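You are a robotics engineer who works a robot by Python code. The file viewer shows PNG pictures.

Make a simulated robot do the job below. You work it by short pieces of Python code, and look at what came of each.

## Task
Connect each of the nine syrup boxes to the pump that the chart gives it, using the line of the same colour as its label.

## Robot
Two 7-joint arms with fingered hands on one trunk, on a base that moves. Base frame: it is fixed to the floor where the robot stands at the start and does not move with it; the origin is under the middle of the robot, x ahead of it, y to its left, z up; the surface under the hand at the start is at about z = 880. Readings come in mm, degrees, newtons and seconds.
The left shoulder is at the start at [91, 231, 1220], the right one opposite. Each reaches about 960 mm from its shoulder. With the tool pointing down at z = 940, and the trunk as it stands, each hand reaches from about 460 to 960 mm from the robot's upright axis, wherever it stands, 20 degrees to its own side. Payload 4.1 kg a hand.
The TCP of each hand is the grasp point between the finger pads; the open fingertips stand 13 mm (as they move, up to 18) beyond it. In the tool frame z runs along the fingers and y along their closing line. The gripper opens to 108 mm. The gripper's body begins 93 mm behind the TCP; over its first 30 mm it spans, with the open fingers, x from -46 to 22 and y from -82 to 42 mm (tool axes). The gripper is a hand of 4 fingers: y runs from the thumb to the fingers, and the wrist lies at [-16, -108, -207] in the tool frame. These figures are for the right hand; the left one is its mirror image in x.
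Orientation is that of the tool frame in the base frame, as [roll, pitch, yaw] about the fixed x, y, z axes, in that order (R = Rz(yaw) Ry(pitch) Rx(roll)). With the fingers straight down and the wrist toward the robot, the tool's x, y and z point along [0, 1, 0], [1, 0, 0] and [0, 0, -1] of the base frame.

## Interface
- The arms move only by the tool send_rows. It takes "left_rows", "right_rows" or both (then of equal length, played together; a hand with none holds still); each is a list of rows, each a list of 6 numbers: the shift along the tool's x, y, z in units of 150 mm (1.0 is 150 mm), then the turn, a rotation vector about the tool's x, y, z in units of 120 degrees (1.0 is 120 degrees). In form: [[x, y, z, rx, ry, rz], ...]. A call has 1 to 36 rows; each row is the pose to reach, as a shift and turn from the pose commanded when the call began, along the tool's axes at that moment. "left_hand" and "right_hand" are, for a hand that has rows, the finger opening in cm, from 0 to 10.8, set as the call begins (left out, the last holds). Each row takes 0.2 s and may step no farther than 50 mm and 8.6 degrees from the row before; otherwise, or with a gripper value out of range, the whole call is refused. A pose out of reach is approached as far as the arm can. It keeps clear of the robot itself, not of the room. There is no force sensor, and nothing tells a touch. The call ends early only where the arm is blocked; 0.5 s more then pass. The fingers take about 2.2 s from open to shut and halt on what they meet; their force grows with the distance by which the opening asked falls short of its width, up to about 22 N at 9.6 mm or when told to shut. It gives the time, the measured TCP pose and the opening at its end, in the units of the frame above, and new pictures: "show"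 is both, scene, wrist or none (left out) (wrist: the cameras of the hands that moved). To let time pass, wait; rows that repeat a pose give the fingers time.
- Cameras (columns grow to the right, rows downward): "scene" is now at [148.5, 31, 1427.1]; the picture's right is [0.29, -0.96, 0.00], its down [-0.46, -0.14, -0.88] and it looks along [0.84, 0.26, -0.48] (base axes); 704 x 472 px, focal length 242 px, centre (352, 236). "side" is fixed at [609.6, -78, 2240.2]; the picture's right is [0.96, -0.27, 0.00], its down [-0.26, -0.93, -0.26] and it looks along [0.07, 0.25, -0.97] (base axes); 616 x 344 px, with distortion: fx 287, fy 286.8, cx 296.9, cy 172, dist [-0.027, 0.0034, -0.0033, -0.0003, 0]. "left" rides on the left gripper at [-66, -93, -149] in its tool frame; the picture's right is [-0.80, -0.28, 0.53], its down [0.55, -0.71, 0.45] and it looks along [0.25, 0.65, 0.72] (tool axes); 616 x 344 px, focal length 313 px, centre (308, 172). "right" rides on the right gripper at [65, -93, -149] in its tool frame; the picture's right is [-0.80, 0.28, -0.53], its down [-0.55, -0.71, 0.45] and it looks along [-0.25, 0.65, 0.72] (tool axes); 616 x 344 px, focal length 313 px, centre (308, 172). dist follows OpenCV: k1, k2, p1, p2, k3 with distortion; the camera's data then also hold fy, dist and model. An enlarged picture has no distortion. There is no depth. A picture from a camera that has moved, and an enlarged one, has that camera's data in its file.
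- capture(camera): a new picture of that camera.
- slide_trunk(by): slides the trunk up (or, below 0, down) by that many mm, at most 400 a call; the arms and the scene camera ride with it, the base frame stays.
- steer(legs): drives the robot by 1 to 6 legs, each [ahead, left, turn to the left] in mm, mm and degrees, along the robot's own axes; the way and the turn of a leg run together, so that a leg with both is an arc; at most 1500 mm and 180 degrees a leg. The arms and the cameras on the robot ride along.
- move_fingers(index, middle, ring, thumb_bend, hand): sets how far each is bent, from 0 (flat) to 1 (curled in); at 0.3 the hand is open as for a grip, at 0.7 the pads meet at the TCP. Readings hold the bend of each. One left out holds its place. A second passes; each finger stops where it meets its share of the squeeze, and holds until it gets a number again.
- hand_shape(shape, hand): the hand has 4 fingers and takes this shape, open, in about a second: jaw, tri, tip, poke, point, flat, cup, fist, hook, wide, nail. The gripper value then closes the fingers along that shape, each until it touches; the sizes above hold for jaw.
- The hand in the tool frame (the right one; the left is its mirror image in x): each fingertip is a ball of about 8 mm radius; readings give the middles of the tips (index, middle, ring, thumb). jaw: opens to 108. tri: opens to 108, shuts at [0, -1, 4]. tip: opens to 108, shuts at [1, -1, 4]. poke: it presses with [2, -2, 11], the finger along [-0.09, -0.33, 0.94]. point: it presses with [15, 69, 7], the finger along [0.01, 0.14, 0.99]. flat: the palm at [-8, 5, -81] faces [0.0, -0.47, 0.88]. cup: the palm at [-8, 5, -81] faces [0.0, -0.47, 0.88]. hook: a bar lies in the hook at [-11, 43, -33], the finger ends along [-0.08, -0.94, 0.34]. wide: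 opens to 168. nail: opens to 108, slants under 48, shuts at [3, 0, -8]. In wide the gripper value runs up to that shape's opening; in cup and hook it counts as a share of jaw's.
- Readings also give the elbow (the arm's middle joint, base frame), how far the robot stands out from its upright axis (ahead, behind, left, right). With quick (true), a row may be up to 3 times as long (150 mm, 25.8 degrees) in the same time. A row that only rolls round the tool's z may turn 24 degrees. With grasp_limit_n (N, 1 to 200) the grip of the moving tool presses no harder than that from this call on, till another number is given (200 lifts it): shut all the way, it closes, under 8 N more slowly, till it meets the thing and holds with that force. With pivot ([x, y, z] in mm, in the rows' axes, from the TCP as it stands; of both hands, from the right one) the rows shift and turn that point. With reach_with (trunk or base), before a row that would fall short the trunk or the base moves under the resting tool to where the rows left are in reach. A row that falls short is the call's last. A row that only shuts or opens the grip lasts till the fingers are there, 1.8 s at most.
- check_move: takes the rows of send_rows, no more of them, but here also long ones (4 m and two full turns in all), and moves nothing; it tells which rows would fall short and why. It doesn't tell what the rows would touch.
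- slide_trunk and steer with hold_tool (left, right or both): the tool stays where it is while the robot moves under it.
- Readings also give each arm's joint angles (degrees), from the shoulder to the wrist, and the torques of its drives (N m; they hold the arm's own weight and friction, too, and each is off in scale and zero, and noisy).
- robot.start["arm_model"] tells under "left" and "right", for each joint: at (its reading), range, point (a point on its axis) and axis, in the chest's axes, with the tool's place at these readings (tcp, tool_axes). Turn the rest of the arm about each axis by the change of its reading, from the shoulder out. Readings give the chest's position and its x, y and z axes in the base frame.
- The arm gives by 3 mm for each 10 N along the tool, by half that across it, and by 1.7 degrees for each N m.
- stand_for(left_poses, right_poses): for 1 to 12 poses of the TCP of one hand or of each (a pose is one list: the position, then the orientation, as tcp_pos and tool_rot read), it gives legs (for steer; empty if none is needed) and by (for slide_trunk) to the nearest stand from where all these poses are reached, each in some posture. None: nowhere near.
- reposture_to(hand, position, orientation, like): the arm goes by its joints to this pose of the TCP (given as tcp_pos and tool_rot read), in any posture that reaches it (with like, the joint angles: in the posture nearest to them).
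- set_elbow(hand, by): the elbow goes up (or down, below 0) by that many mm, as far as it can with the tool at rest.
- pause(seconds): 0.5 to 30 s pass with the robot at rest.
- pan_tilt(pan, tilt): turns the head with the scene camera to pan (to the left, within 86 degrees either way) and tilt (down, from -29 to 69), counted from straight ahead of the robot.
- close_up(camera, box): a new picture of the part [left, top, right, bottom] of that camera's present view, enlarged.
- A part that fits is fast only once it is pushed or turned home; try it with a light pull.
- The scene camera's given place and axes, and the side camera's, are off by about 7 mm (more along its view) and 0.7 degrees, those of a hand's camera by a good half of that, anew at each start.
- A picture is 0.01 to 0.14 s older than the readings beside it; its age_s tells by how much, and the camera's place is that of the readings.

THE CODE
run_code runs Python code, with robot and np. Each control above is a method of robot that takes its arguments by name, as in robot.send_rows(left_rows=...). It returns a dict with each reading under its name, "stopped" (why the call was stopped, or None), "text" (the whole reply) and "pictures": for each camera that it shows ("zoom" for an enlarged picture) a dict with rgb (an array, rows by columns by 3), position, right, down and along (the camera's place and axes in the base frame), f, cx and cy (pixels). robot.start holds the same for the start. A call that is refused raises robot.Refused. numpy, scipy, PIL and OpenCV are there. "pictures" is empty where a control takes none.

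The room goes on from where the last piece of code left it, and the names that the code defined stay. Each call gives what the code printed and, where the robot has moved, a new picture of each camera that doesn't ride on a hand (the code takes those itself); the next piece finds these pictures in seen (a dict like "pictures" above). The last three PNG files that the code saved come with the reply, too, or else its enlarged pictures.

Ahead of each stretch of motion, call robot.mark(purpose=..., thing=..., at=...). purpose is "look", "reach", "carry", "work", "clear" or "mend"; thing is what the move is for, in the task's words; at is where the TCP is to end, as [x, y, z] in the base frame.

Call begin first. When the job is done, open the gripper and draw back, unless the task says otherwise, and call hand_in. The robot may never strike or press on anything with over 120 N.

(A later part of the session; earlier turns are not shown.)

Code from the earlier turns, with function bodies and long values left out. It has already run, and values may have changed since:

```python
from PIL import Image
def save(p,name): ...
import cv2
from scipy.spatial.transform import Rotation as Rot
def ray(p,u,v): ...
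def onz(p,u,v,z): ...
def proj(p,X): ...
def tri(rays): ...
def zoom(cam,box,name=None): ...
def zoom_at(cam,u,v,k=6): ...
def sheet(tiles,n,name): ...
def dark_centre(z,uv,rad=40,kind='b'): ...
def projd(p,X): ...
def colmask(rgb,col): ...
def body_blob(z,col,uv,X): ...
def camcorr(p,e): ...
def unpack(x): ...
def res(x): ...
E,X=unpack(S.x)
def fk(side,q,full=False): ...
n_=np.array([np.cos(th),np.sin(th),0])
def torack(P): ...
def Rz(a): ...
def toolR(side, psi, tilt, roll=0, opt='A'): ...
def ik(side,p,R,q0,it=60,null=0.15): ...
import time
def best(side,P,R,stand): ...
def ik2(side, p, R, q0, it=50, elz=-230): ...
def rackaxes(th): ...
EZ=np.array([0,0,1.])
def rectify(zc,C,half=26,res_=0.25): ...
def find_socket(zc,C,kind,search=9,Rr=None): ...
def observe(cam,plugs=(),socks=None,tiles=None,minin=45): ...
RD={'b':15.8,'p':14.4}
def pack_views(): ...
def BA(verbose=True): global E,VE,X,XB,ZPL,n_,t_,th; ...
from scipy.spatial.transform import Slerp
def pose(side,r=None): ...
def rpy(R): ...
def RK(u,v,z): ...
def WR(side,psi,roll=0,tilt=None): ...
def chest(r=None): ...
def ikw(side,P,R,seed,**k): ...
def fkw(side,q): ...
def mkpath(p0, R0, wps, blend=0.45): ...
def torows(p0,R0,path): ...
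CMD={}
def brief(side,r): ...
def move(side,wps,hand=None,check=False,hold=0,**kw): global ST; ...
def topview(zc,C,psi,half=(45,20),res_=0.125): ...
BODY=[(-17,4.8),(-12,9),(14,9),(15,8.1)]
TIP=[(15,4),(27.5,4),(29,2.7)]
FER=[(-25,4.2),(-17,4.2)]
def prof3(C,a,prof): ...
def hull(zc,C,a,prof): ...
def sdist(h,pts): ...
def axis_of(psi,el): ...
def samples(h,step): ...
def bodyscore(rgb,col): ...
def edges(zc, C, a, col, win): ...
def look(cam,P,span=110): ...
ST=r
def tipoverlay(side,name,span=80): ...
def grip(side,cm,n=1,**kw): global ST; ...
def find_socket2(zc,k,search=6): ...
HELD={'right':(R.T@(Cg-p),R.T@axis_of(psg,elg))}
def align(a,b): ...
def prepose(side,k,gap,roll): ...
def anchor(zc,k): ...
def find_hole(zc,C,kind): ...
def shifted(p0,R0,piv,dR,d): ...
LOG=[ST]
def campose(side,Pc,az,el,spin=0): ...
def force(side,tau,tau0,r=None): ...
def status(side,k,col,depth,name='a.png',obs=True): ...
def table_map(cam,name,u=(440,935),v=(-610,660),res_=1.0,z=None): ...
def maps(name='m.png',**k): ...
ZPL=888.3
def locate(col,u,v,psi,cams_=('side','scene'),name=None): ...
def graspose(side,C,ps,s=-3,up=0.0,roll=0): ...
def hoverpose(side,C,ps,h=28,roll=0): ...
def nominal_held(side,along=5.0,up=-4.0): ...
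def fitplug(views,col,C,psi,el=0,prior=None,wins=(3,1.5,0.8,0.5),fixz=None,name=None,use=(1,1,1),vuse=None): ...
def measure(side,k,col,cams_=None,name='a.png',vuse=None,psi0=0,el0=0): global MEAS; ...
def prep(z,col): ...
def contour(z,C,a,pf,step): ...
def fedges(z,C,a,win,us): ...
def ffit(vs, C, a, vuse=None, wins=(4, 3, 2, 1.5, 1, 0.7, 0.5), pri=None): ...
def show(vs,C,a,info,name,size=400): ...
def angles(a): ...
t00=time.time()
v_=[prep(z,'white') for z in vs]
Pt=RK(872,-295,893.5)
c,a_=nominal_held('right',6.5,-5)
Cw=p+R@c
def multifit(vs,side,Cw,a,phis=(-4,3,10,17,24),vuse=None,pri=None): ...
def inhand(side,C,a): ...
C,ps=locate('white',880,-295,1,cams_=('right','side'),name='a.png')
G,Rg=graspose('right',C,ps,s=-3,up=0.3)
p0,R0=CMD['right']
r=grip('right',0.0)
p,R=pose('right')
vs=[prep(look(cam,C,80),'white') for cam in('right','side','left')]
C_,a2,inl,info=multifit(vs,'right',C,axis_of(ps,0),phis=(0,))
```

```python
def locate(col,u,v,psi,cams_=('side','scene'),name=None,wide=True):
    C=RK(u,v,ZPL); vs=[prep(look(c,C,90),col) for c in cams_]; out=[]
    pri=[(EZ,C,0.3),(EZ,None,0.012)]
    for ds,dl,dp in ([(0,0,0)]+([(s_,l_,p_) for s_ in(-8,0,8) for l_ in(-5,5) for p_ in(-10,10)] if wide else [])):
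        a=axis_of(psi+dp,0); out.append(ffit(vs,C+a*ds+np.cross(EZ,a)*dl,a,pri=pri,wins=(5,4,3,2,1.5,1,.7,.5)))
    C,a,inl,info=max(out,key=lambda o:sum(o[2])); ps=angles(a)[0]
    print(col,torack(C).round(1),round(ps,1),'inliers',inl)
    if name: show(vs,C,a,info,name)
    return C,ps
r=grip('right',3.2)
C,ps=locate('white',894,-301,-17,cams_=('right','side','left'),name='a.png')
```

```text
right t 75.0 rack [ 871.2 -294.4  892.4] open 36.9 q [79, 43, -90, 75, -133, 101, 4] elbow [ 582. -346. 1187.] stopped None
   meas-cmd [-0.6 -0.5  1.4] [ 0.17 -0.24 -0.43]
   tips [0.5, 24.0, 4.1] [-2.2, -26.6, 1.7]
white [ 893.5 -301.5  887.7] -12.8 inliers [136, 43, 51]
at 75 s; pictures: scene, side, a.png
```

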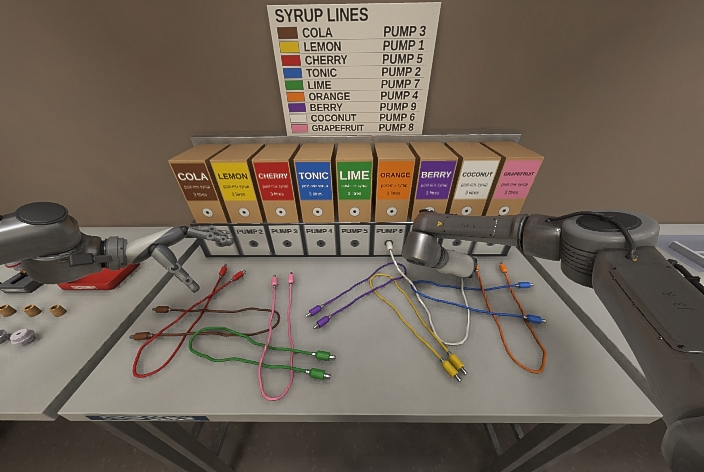

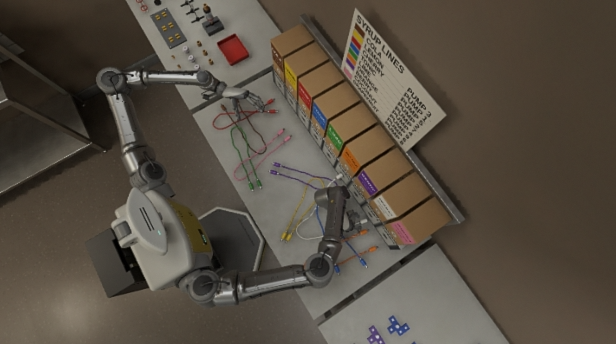

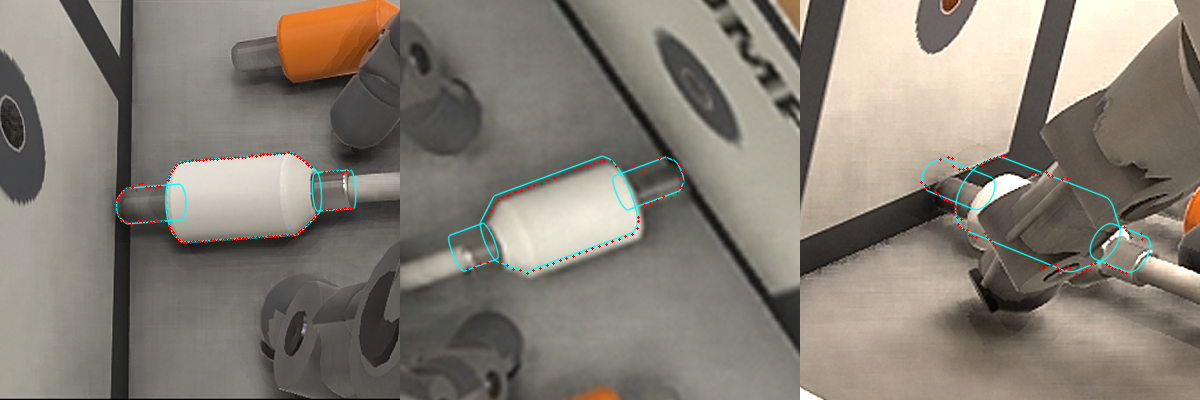

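```python
vs=[prep(look(c,C,90),'white') for c in('right','side','left')]
for el0,dz in((-6,0),(0,-3),(-8,-2)):
    C_,a2,inl,info=ffit(vs,C+EZ*dz,axis_of(ps,el0),wins=(3,2,1.5,1,.7,.5)); print(torack(C_),angles(a2),inl)
show(vs,C_,a2,info,'a.png')
for z in vs: anchor(z,'p8')
```

```text
[ 893.961 -302.724  886.081] (np.float64(-12.08693004697993), np.float64(1.068874397396564)) [136, 66, 54]
[ 894.169 -303.326  885.25 ] (np.float64(-12.118140092185135), np.float64(0.8729441604508384)) [133, 62, 49]
[ 894.19  -303.154  885.481] (np.float64(-14.388705620283636), np.float64(-2.7982168791894133)) [118, 62, 54]
  socket p8 off [-0.89  0.17] r 14.17 inl 72
  socket p8 off [-0.09 -0.72] r 13.88 inl 49
  socket p8 off [6.22 4.86] r 14.27 inl 71
at 75 s; pictures: a.png
```

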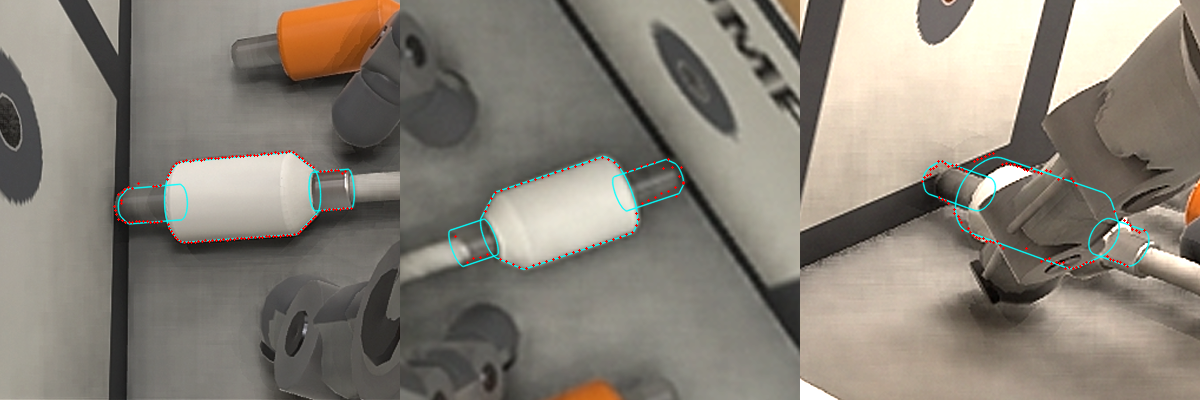

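```python
C=RK(893.8,-302.3,ZPL); ps=-12.3
G,Rg=graspose('right',C,ps,s=-3.5,up=0.0); p0,R0=CMD['right']
r=move('right',[((p0+G)/2+EZ*7,Rg,10),(G,Rg,6)])
r=grip('right',0.0); LOG.append(r)
p,R=pose('right'); vs=[prep(look(cam,C,80),'white') for cam in('right','side')]
C_,a2,inl,info=multifit(vs,'right',C,axis_of(ps,0),phis=(0,)); print(torack(C_),angles(a2),inl,inhand('right',C_,a2)); show(vs,C_,a2,info,'b.png')
```

```text
right t 76.6 rack [ 886.3 -301.6  893.9] open 32.4 q [80, 49, -92, 82, -139, 90, -3] elbow [ 566. -383. 1199.] stopped None
   meas-cmd [-0.9 -0.1  3.2] [ 0.08 -0.09  0.19]
right t 78.3 rack [ 887.1 -301.   893.6] open 11.8 q [80, 49, -92, 82, -139, 90, -3] elbow [ 566. -383. 1199.] stopped None
   meas-cmd [-0.1  0.5  2.9] [ 0.01 -0.1   0.22]
   tips [0.0, 10.9, 3.7] [0.3, -16.7, 2.8]
[ 894.172 -298.761  886.59 ] (np.float64(-10.770002138010668), np.float64(0.7346504267354645)) [91, 61] in hand along,up,y [ 6.5 -7.  -3.6] turned 0.6 skew -1.3
at 78 s; pictures: scene, side, b.png
```

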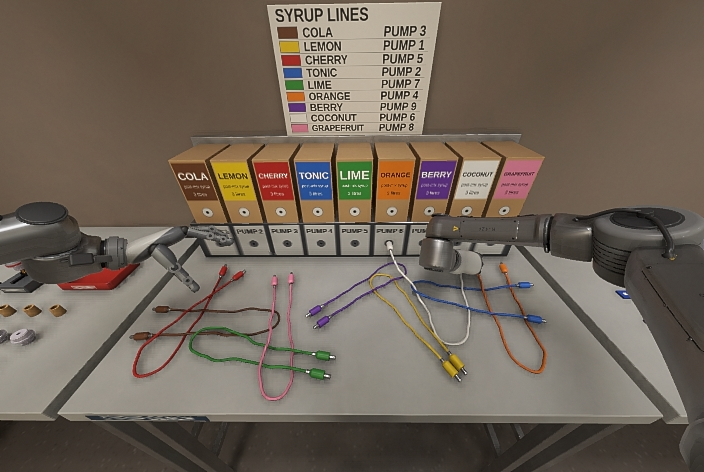

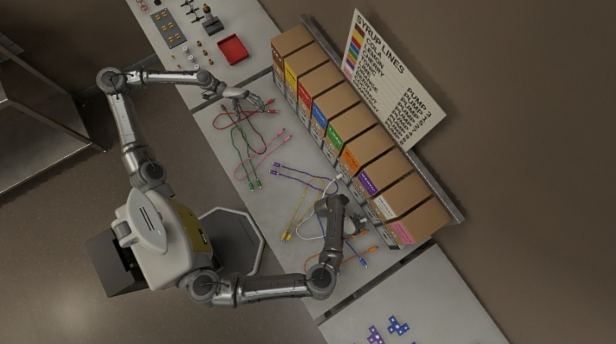

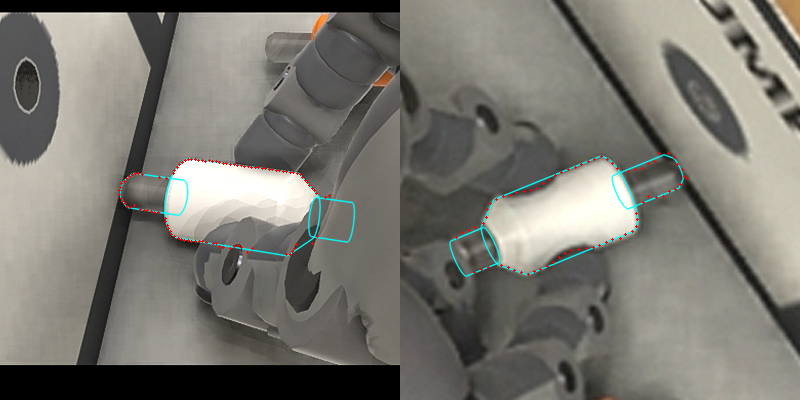

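```python
def views_at(side,k,col,cams_):
    p,R=pose(side); c,a_=HELD[side]; Cw=p+R@c
    zs=[look(cam,Cw+n_*18,100) for cam in cams_]; vs=[]; used=[]
    for cam,z in zip(cams_,zs):
        f=find_socket(z,X[k],k[0],search=9)
        if f is not None and f['inl']>=(26 if cam=='side' else 36) and abs(f['r']-RD[k[0]])<1.0:
            d0=X[k]-z['position']; d1=f['P']-z['position']; A=align(d1/np.linalg.norm(d1),d0/np.linalg.norm(d0)); z=dict(z)
            for b in('right','down','along'): z[b]=A@z[b]
            used.append('%s%s/%d'%(cam,f['c'].round(1),f['inl']))
        elif cam in('side',side): used.append(cam+' unanchored')
        else: used.append(cam+' dropped'); continue
        vs.append(prep(z,col))
    return vs,Cw,R@a_,used
def meas(side,k,col,cams_=None,phis=(-4,3,10,17),name='a.png'):
    global MEAS
    oth='left' if side=='right' else 'right'
    vs,Cw,aw,used=views_at(side,k,col,cams_ or [side,'side',oth]); p,R=pose(side)
    C,a,inl,info=multifit(vs,side,Cw,aw,phis=phis)
    HELD[side]=(R.T@(C-p),R.T@a); MEAS=dict(C=C,a=a,inl=inl,vs=vs,info=info,used=used,txt=inhand(side,C,a),k=k,name=name); return MEAS
def report(M):
    print(M['used']); print('tip-socket',torack(M['C']+M['a']*29-X[M['k']]).round(1),'yaw,pitch',np.round(angles(M['a']),1),'inl',M['inl'],M['txt']); show(M['vs'],M['C'],M['a'],M['info'],M['name'])
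HELD['right']=nominal_held('right',6.5,-6); HELD['right'][0][1]=-2
Pi,Ri=prepose('right','b8',11,85)
p0,R0=CMD['right']
wps=[(p0+EZ*45-n_*14,WR('right',-8,24),20),(np.r_[(p0*0.3+Pi*0.7)[:2],p0[2]+105]-n_*10,WR('right',-2,64),30),(Pi-n_*9-EZ*8,Ri,30),(Pi,Ri,12)]
move('right',wps,check=True)
robot.mark(purpose='carry',thing='second white plug to the coconut box',at=(Pi+n_*25).round().tolist())
r=move('right',wps); LOG.append(r); print(r['right_fingertips'][::3])
M1=meas('right','b8','white',['right','side','left','scene']); report(M1)
```

```text
13 every row is in reach
right fingertips at the last pose, as now bent (base frame): [[930.0, -31.0, 1045.0], [892.0, -78.0, 1063.0], [872.0, -77.0, 1065.0], [927.0, -29.0, 1073.0]]
right t 82.1 rack [ 878.1 -298.8 1056.4] open 13.4 q [53, 78, -58, 84, -59, 40, -47] elbow [ 405. -540. 1191.] stopped None
   meas-cmd [0.5 0.5 0.2] [-0.17  0.02 -0.3 ]
[[1.5, 9.9, 3.2], [-0.3, -16.2, 2.6]]
['right[-1.8 -1.8]/72', 'side[-0.1 -0.1]/41', 'left[5.3 2.6]/72', 'scene[0.1 0.1]/62']
tip-socket [-11.4  -2.8   1.2] yaw,pitch [-8.7  5.4] inl [103, 68, 133, 74] in hand along,up,y [ 5.9 -7.3 -0.4] turned 8.9 skew -4.7
at 82 s; pictures: scene, side, a.png
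```

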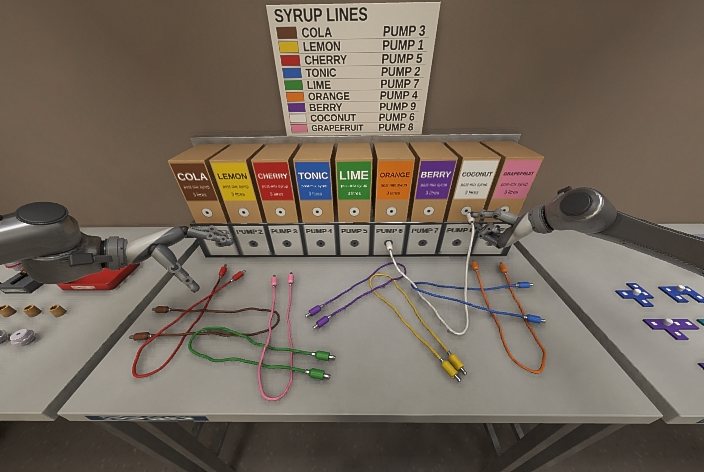

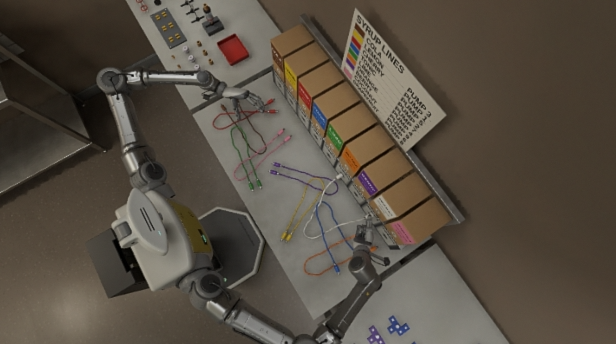

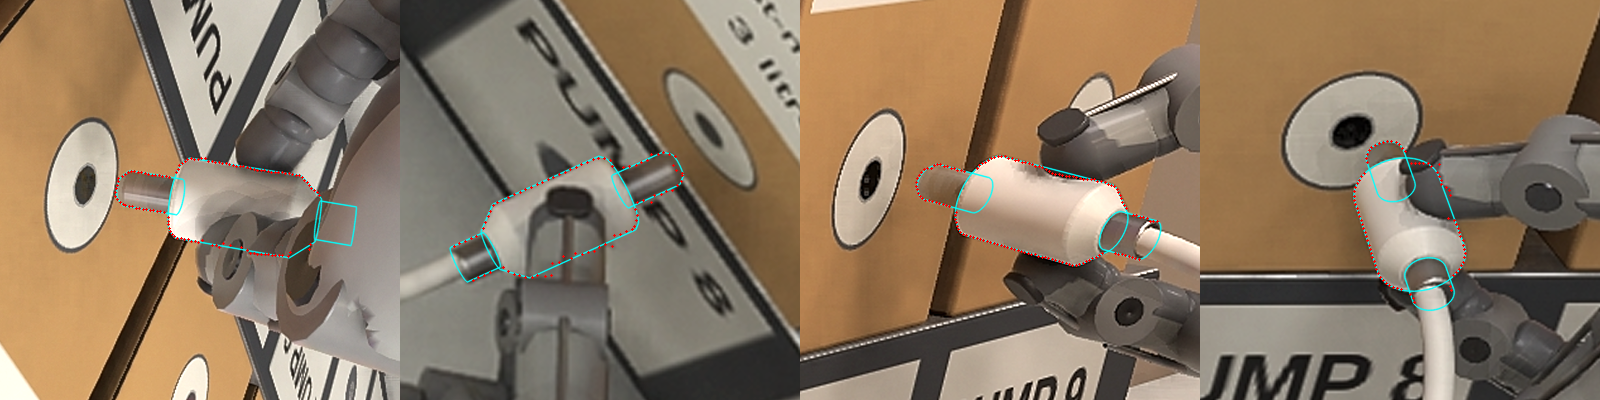

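```python
def enter(side,k,M,depth=5.5,drift=np.zeros(3),maxturn=11):
    global TQ0
    TQ0=ST[side+'_joint torques']
    p0,R0=CMD[side]; C,a=M['C'],M['a']; tip=C+a*29+drift
    A=Rot.from_matrix(align(a,n_)).as_rotvec(); ang=np.degrees(np.linalg.norm(A))
    if ang>maxturn: A*=maxturn/ang
    dR=Rot.from_rotvec(A).as_matrix(); gap=(X[k]-tip)@n_
    g1=min(gap,4.0)
    Pa,Ra=shifted(p0,R0,tip,dR,X[k]-n_*g1-tip)
    n1=max(1,int(np.ceil(min(ang,maxturn)/7)))
    Pm,Rm=shifted(p0,R0,tip,Rot.from_rotvec(A*0.55).as_matrix(),(X[k]-n_*(g1+gap)/2-tip)*0.6)
    path=([(Pm,Rm)] if n1>1 else [])+[(Pa,Ra)]+[(Pa+n_*d,Ra) for d in np.linspace(0,g1+depth,5)[1:]]
    return play(side,path)
def play(side,path,**kw):
    global ST
    p0,R0=CMD[side]; r=robot.send_rows(**{side+'_rows':torows(p0,R0,path)},**kw); ST=r; CMD[side]=path[-1]; LOG.append(r)
    if r['stopped']: print(r['text'])
    brief(side,r); print('   tips',r[side+'_fingertips'][::3],'force',force(side,r[side+'_joint torques'],TQ0)); return r
def seat(side,k,col,depth,cams_=None,name='a.png'):
    # where the plug stands in its socket
    oth='left' if side=='right' else 'right'; p,R=pose(side); Cw=X[k]-n_*(29-depth); vs=[];used=[]
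    for cam in cams_ or [side,'side',oth]:
        z=look(cam,Cw+n_*10,100); f=find_socket(z,X[k],k[0],search=9)
        if f is not None and f['inl']>=26 and abs(f['r']-RD[k[0]])<1.0:
            d0=X[k]-z['position']; d1=f['P']-z['position']; A=align(d1/np.linalg.norm(d1),d0/np.linalg.norm(d0))
            for b in('right','down','along'): z[b]=A@z[b]
            used.append('%s%s/%d'%(cam,f['c'].round(1),f['inl']))
        else: used.append(cam+' unanchored')
        vs.append(prep(z,col))
    out=[ffit(vs,Cw+n_*d,n_.copy(),vuse=[(1,0,1)]*len(vs),wins=(3,2,1.5,1,.7,.5)) for d in(-6,-3,0,3)]
    C,a,inl,info=max(out,key=lambda o:sum(o[2])); M=dict(C=C,a=a,inl=inl,vs=vs,info=info,used=used,txt=inhand(side,C,a),k=k,name=name); report(M); return M
robot.mark(purpose='work',thing='push the white plug into the coconut box',at=(Pi+n_*25).round().tolist())
M2=meas('right','b8','white',['right','side','left'],phis=(0,4))
dr=(M2['C']+M2['a']*29)-(M1['C']+M1['a']*29)
if min(M2['inl'])>40 and np.linalg.norm(dr)<5: r=enter('right','b8',M2,drift=dr*0.3)
report(M2); print('drift',torack(dr))
M3=seat('right','b8','white',5,name='b.png')
```

```text
right t 84.3 rack [ 894.3 -302.2 1058.5] open 10.0 q [59, 72, -60, 69, -52, 57, -59] elbow [ 440. -513. 1181.] stopped None
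   meas-cmd [-0.8 -0.4  0.3] [-0.2  -0.14  0.14]
   tips [[0.6, 8.9, 3.9], [-0.4, -15.4, 3.5]] force [3.2 0.7 0.9]
['right[-1.8 -1.8]/72', 'side[-0.1 -0.1]/41', 'left[5.3 2.6]/72']
tip-socket [-11.3  -3.    1.6] yaw,pitch [-9.6  6.3] inl [105, 66, 131] in hand along,up,y [ 6.2 -7.5 -0.4] turned 9.9 skew -5.5
drift [ 0.193 -0.213  0.437]
['right[-5.6  0.4]/65', 'side[ 0.4 -0.6]/45', 'left[5.  2.6]/63']
tip-socket [4.4 0.2 0.1] yaw,pitch [-4.5  1.9] inl [43, 50, 113] in hand along,up,y [  7.2 -10.6   0. ] turned 14.6 skew -6.5
at 84 s; pictures: scene, side, a.png, b.png
```

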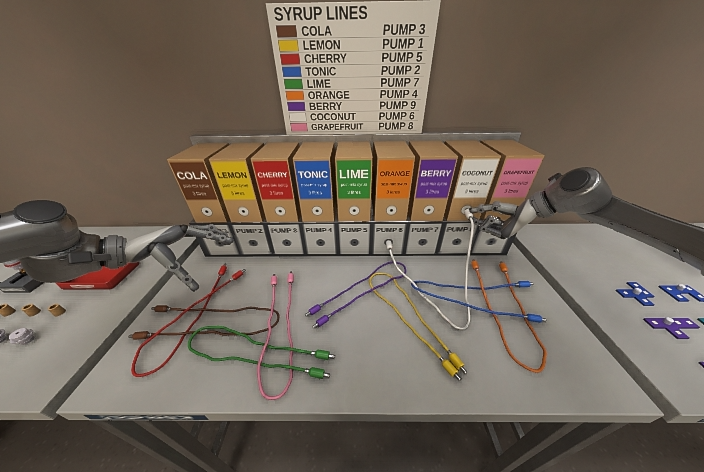

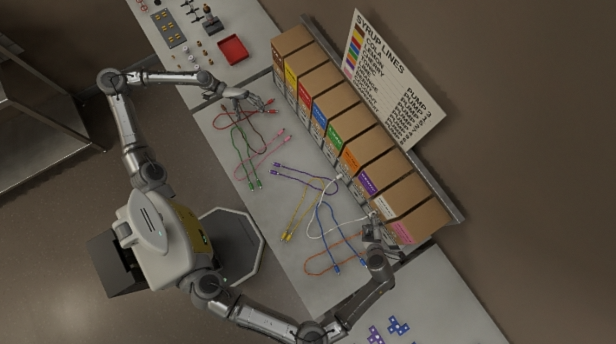

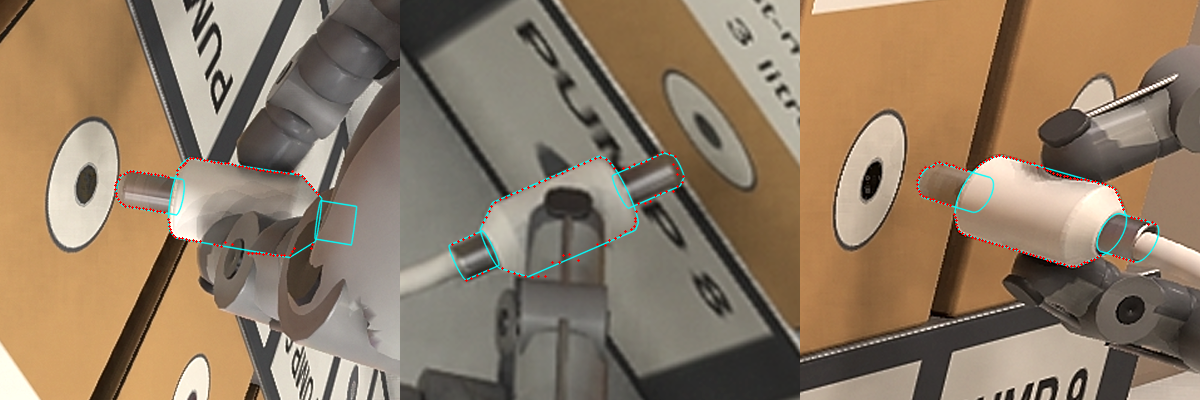

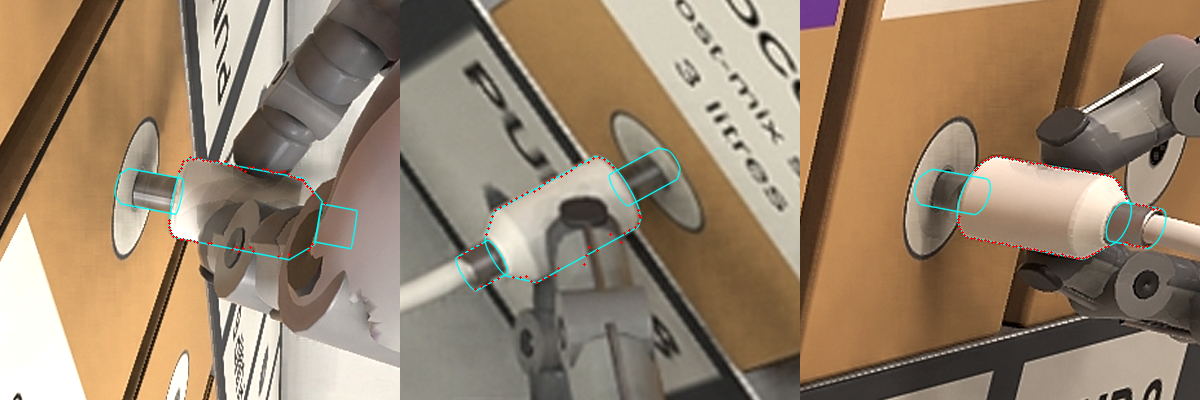

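```python
p0,R0=CMD['right']
r=play('right',[(p0+n_*d,R0) for d in(2.5,5,7)])
M3=seat('right','b8','white',8,name='b.png')
```

```text
right t 85.5 rack [ 900.3 -303.2 1058.1] open 5.5 q [60, 71, -60, 67, -52, 58, -60] elbow [ 447. -510. 1180.] stopped None
   meas-cmd [-1.8 -1.4 -0.1] [-0.17 -0.04  0.14]
   tips [[1.6, 6.1, 3.8], [1.4, -10.1, 2.4]] force [2.8 3.8 0.5]
['right[-4.5 -1.9]/64', 'side[ 0.1 -0.8]/48', 'left[0.5 1.3]/60']
tip-socket [ 2.5 -2.5  4.5] yaw,pitch [-4.8  5.7] inl [33, 18, 64] in hand along,up,y [ -0.9 -10.1  -1.9] turned 15.2 skew -10.4
at 86 s; pictures: scene, side, b.png
```

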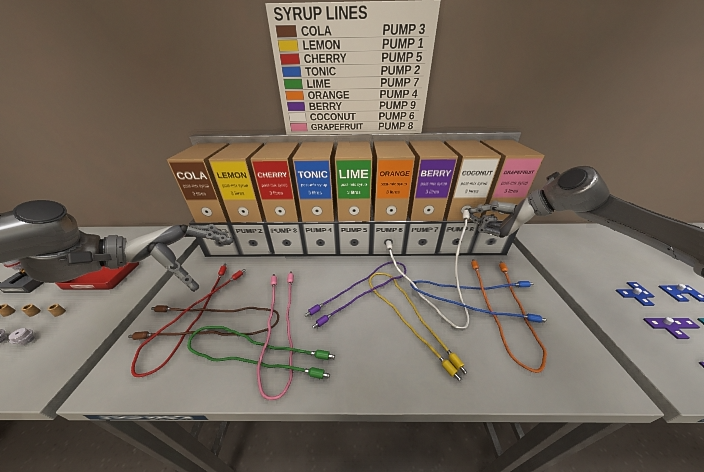

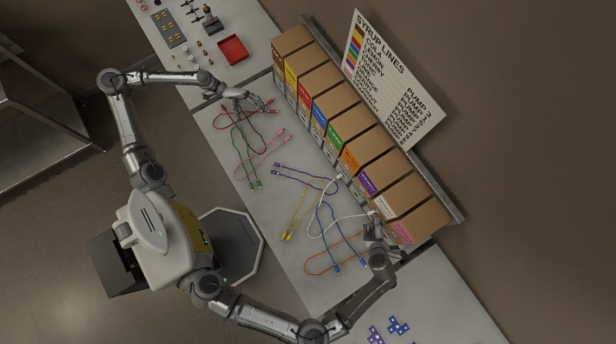

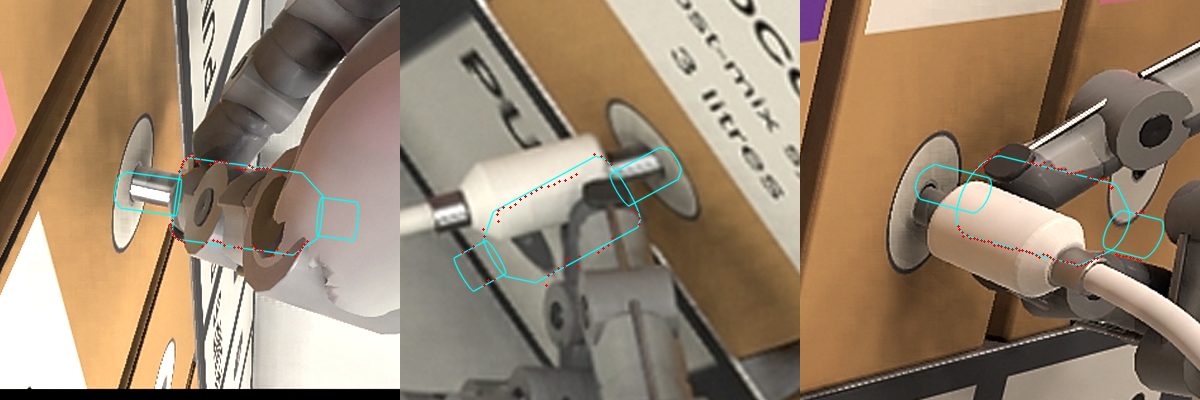

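```python
save(look('left',X['b8']-n_*30-EZ*40,260),'a.png'); save(look('scene',X['b8']-n_*30-EZ*40,300),'b.png'); save(look('side',X['b8']-n_*30),'c.png')
```

```text
at 86 s; pictures: a.png, b.png, c.png
```

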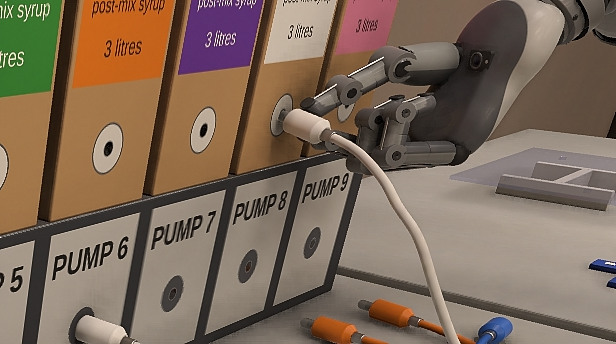

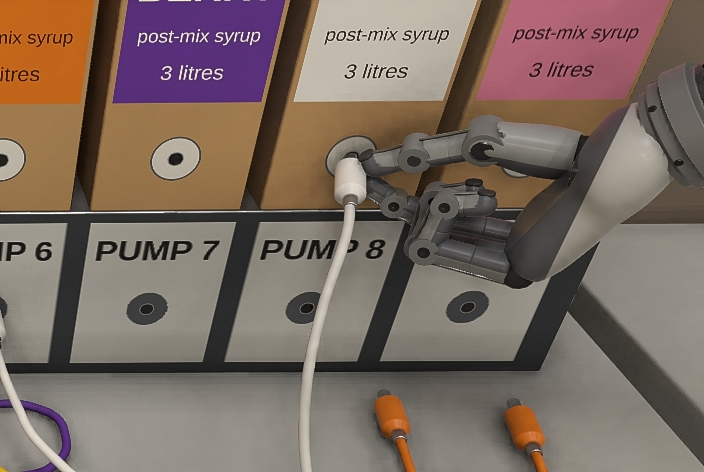

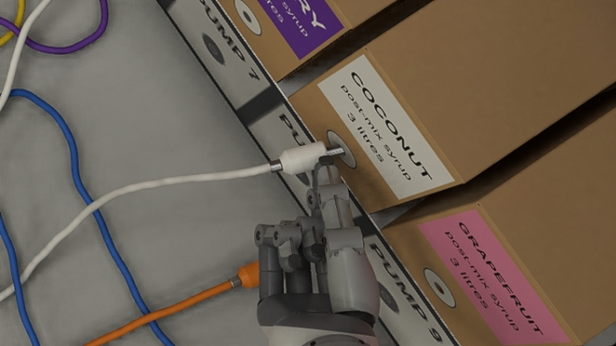

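```python
def hang(side,k,col,cams_,name='a.png',starts=None):
    Cw=X[k]-n_*24; vs=[];used=[]
    for cam in cams_:
        z=look(cam,Cw+n_*5,110); f=find_socket(z,X[k],k[0],search=9)
        if f is not None and f['inl']>=26 and abs(f['r']-RD[k[0]])<1.0:
            d0=X[k]-z['position']; d1=f['P']-z['position']; A=align(d1/np.linalg.norm(d1),d0/np.linalg.norm(d0))
            for b in('right','down','along'): z[b]=A@z[b]
            used.append('%s%s/%d'%(cam,f['c'].round(1),f['inl']))
        else: used.append(cam+' unanchored')
        vs.append(prep(z,col))
    out=[]
    for ps,el,dep in starts or [(ps,el,4) for ps in(-20,-10,0) for el in(0,10,20)]:
        a=axis_of(ps,el); out.append(ffit(vs,X[k]-a*(29-dep),a,vuse=[(1,0,1)]*len(vs),wins=(4,3,2,1.5,1,.7,.5)))
    C,a,inl,info=max(out,key=lambda o:sum(o[2])); M=dict(C=C,a=a,inl=inl,vs=vs,info=info,used=used,txt=inhand(side,C,a),k=k,name=name); report(M); return M
robot.mark(purpose='mend',thing='white plug slipped in the pinch at the coconut box: take it again',at=(X['b8']-n_*28).round().tolist())
r=grip('right',3.4)
M=hang('right','b8','white',['side','left','scene'])
```

```text
right t 87.0 rack [ 901.9 -301.9 1058.5] open 33.3 q [60, 71, -60, 67, -52, 58, -60] elbow [ 449. -514. 1182.] stopped None
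   meas-cmd [-0.2 -0.1  0.3] [-0.17 -0.04  0.14]
   tips [-0.5, 24.7, 4.9] [-1.9, -26.6, 3.2]
['side[ 0.3 -0.7]/39', 'left[7. 3.]/63', 'scene[0.2 0. ]/43']
tip-socket [ 2.3 -0.5  0. ] yaw,pitch [-13.3  10.5] inl [54, 107, 70] in hand along,up,y [ -0.1 -15.6   4.9] turned 24.3 skew -14.2
at 87 s; pictures: scene, side, a.png
```

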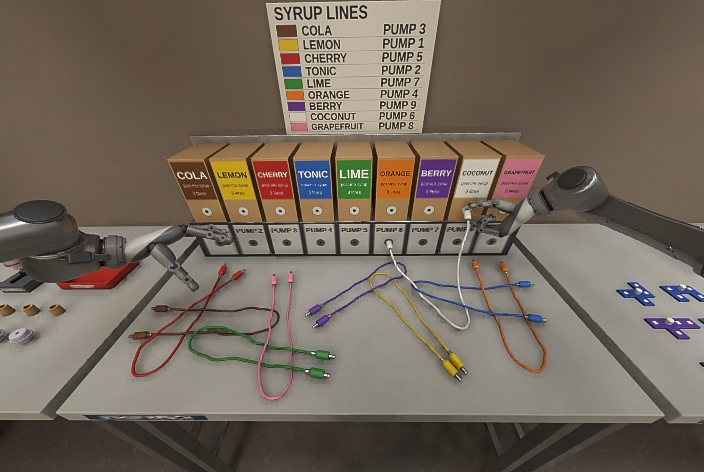

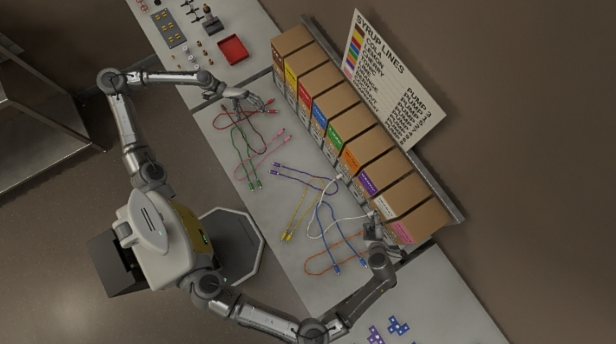

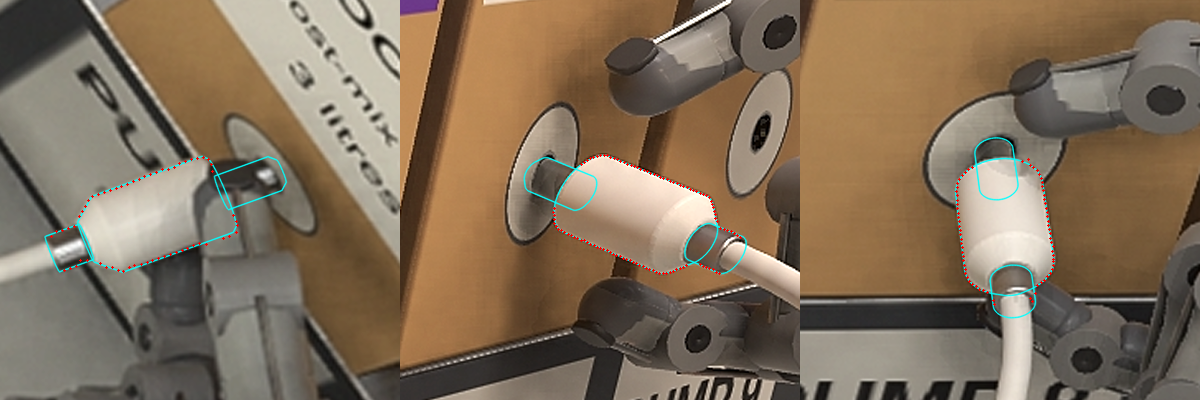

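```python
Rn=align(n_,axis_of(-10,9))@WR('right',0,85)
c,_=nominal_held('right',5.5,-2.0); c[1]=-0.8
Pn=M['C']-Rn@c
p0,R0=CMD['right']; p,R=pose('right'); Pn-= (p-p0)*0.7
Rm=Slerp([0,1],Rot.from_matrix([R0,Rn]))(0.55).as_matrix()
Pm=(p0+Pn)/2; Pm[2]=Pn[2]
r=move('right',[(Pm,Rm,6),(Pn,Rn,5)])
M=hang('right','b8','white',['side','left','scene'],starts=[(-13,10,2.5)])
```

```text
right t 88.4 rack [ 893.4 -289.4 1050.1] open 33.0 q [58, 79, -67, 90, -75, 21, -27] elbow [ 409. -537. 1201.] stopped None
   meas-cmd [ 0.2 -1.3 -0.6] [-0.15 -0.11 -0.08]
['side[ 0.2 -0.5]/43', 'left[7.2 2.9]/64', 'scene[ 0.1 -0. ]/48']
tip-socket [ 2.3 -0.2  0.2] yaw,pitch [-12.9  11.2] inl [47, 107, 62] in hand along,up,y [ 5.  -3.2 -1.6] turned 2.9 skew -1.9
at 89 s; pictures: scene, side, a.png
```

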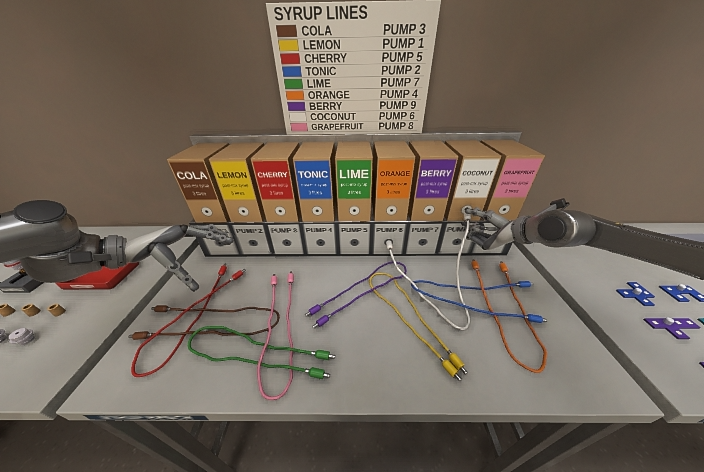

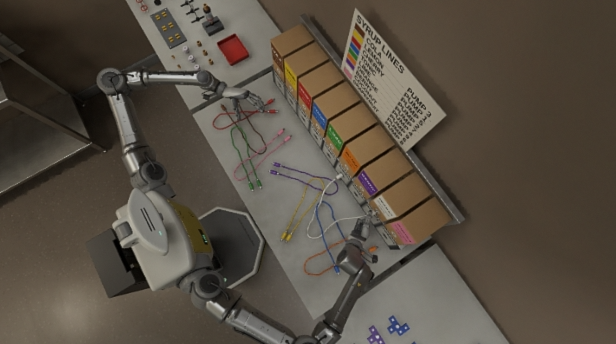

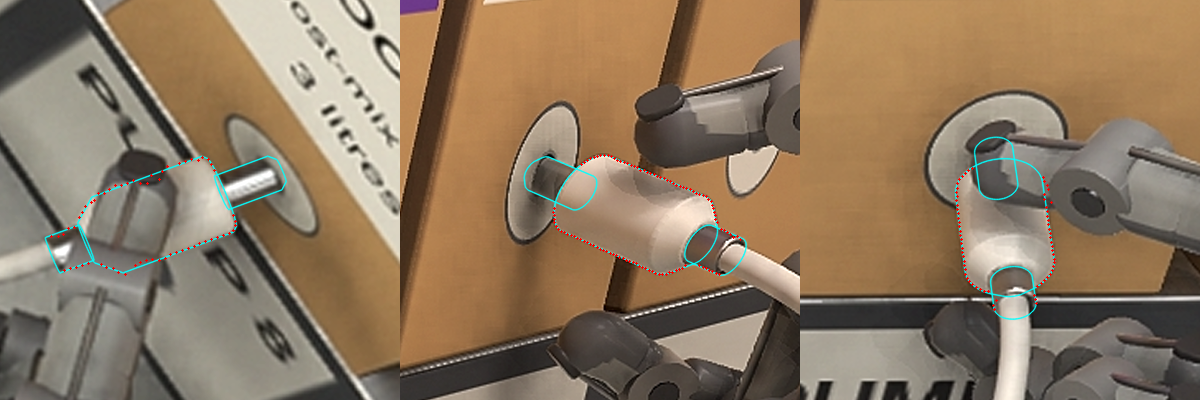

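```python
TQ0=ST['right_joint torques']
r=grip('right',0.0); LOG.append(r)
M=hang('right','b8','white',['side','left','scene'],starts=[(-13,10,2.5),(-10,7,2.5)])
ok=abs((M['C']+M['a']*29-X['b8'])@n_-2.3)<2 and min(M['inl'])>30
if ok:
    robot.mark(purpose='work',thing='push the white plug into the coconut box',at=(X['b8']-n_*20).round().tolist())
    p0,R0=CMD['right']; tip=M['C']+M['a']*27; A=Rot.from_matrix(align(M['a'],n_)).as_rotvec()
    path=[shifted(p0,R0,tip,Rot.from_rotvec(A*f).as_matrix(),n_*d) for f,d in((.33,.6),(.66,1.4),(1,2.5),(1,5),(1,8),(1,11),(1,14))]
    r=play('right',path)
    M=hang('right','b8','white',['side','left','scene'],starts=[(0,0,d) for d in(5,8,11,14)],name='b.png')
```

```text
right t 91.0 rack [ 893.5 -289.4 1050.1] open 0.5 q [58, 79, -67, 90, -75, 21, -27] elbow [ 409. -537. 1201.] stopped None
   meas-cmd [ 0.3 -1.3 -0.6] [-0.24  0.09  0.09]
   tips [2.1, 6.3, 5.7] [0.5, -6.4, 4.3]
['side[-0.  -0.2]/36', 'left[7.1 2.9]/72', 'scene[ 0. -0.]/62']
tip-socket [-2.4 -0.5 -1. ] yaw,pitch [-18.    9.2] inl [19, 64, 19] in hand along,up,y [ 0.4 -4.6 -2.3] turned 8.1 skew 0.2
at 91 s; pictures: scene, side, a.png
```

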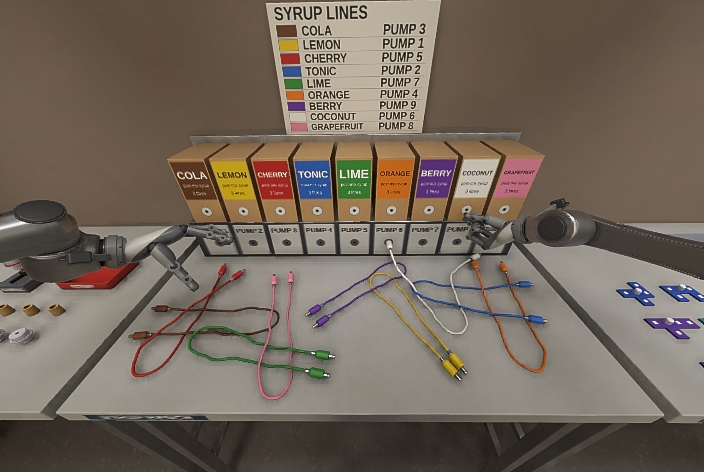

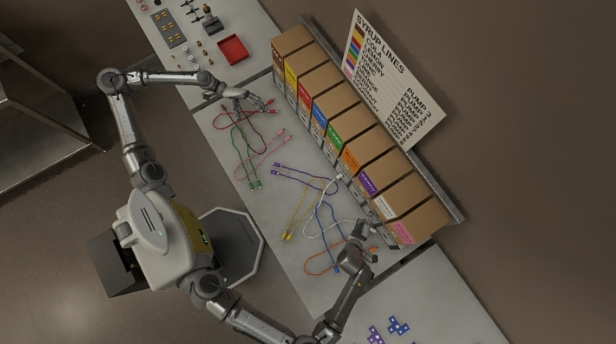

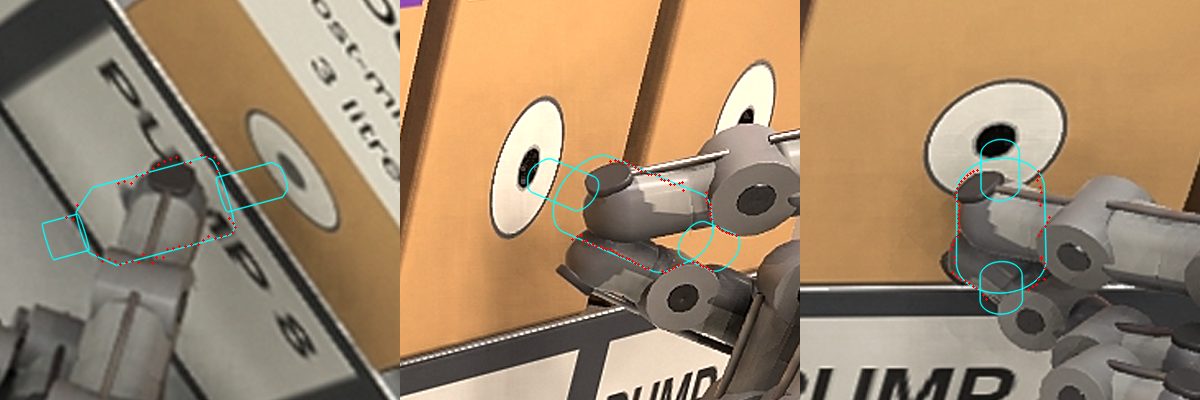

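```python
p,R=pose('right'); Q=p+R@np.array([-10,0,-30.])
HV={c:look(c,Q,130) for c in('scene','left','side','right')}
def draw_tool(z,name,k=2):
    im=cv2.resize(np.clip(z['rgb']*1.3,0,255).astype(np.uint8),None,fx=k,fy=k,interpolation=cv2.INTER_CUBIC)
    for f in ST['right_fingertips']:
        uv=proj(z,p+R@np.array(f))*k; cv2.circle(im,tuple(int(v) for v in uv),3,(0,255,0),-1)
    uv=proj(z,p)*k; cv2.drawMarker(im,tuple(int(v) for v in uv),(255,0,0),cv2.MARKER_CROSS,10)
    Image.fromarray(im).save(name)
for c in('scene','left','side'):
    HV[c],f=anchor(HV[c],'b8'); draw_tool(HV[c],c+'.png'); d=p-HV[c]['position']; print(c,R.T@d/np.linalg.norm(d))
print(ST['right_fingertips'])
```

```text
socket b8 off [ 0.03 -0.1 ] r 15.63 inl 61
scene [0.697 0.618 0.364]
  socket b8 off [7.11 2.9 ] r 15.74 inl 72
left [ 0.931  0.289 -0.222]
  socket b8 off [-0.09  0.07] r 16.21 inl 39
side [0.021 0.989 0.145]
[[2.1, 6.3, 5.7], [-8.4, -3.6, -50.4], [-27.5, -7.4, -59.8], [0.5, -6.4, 4.3]]
at 91 s; pictures: scene.png, left.png, side.png
```

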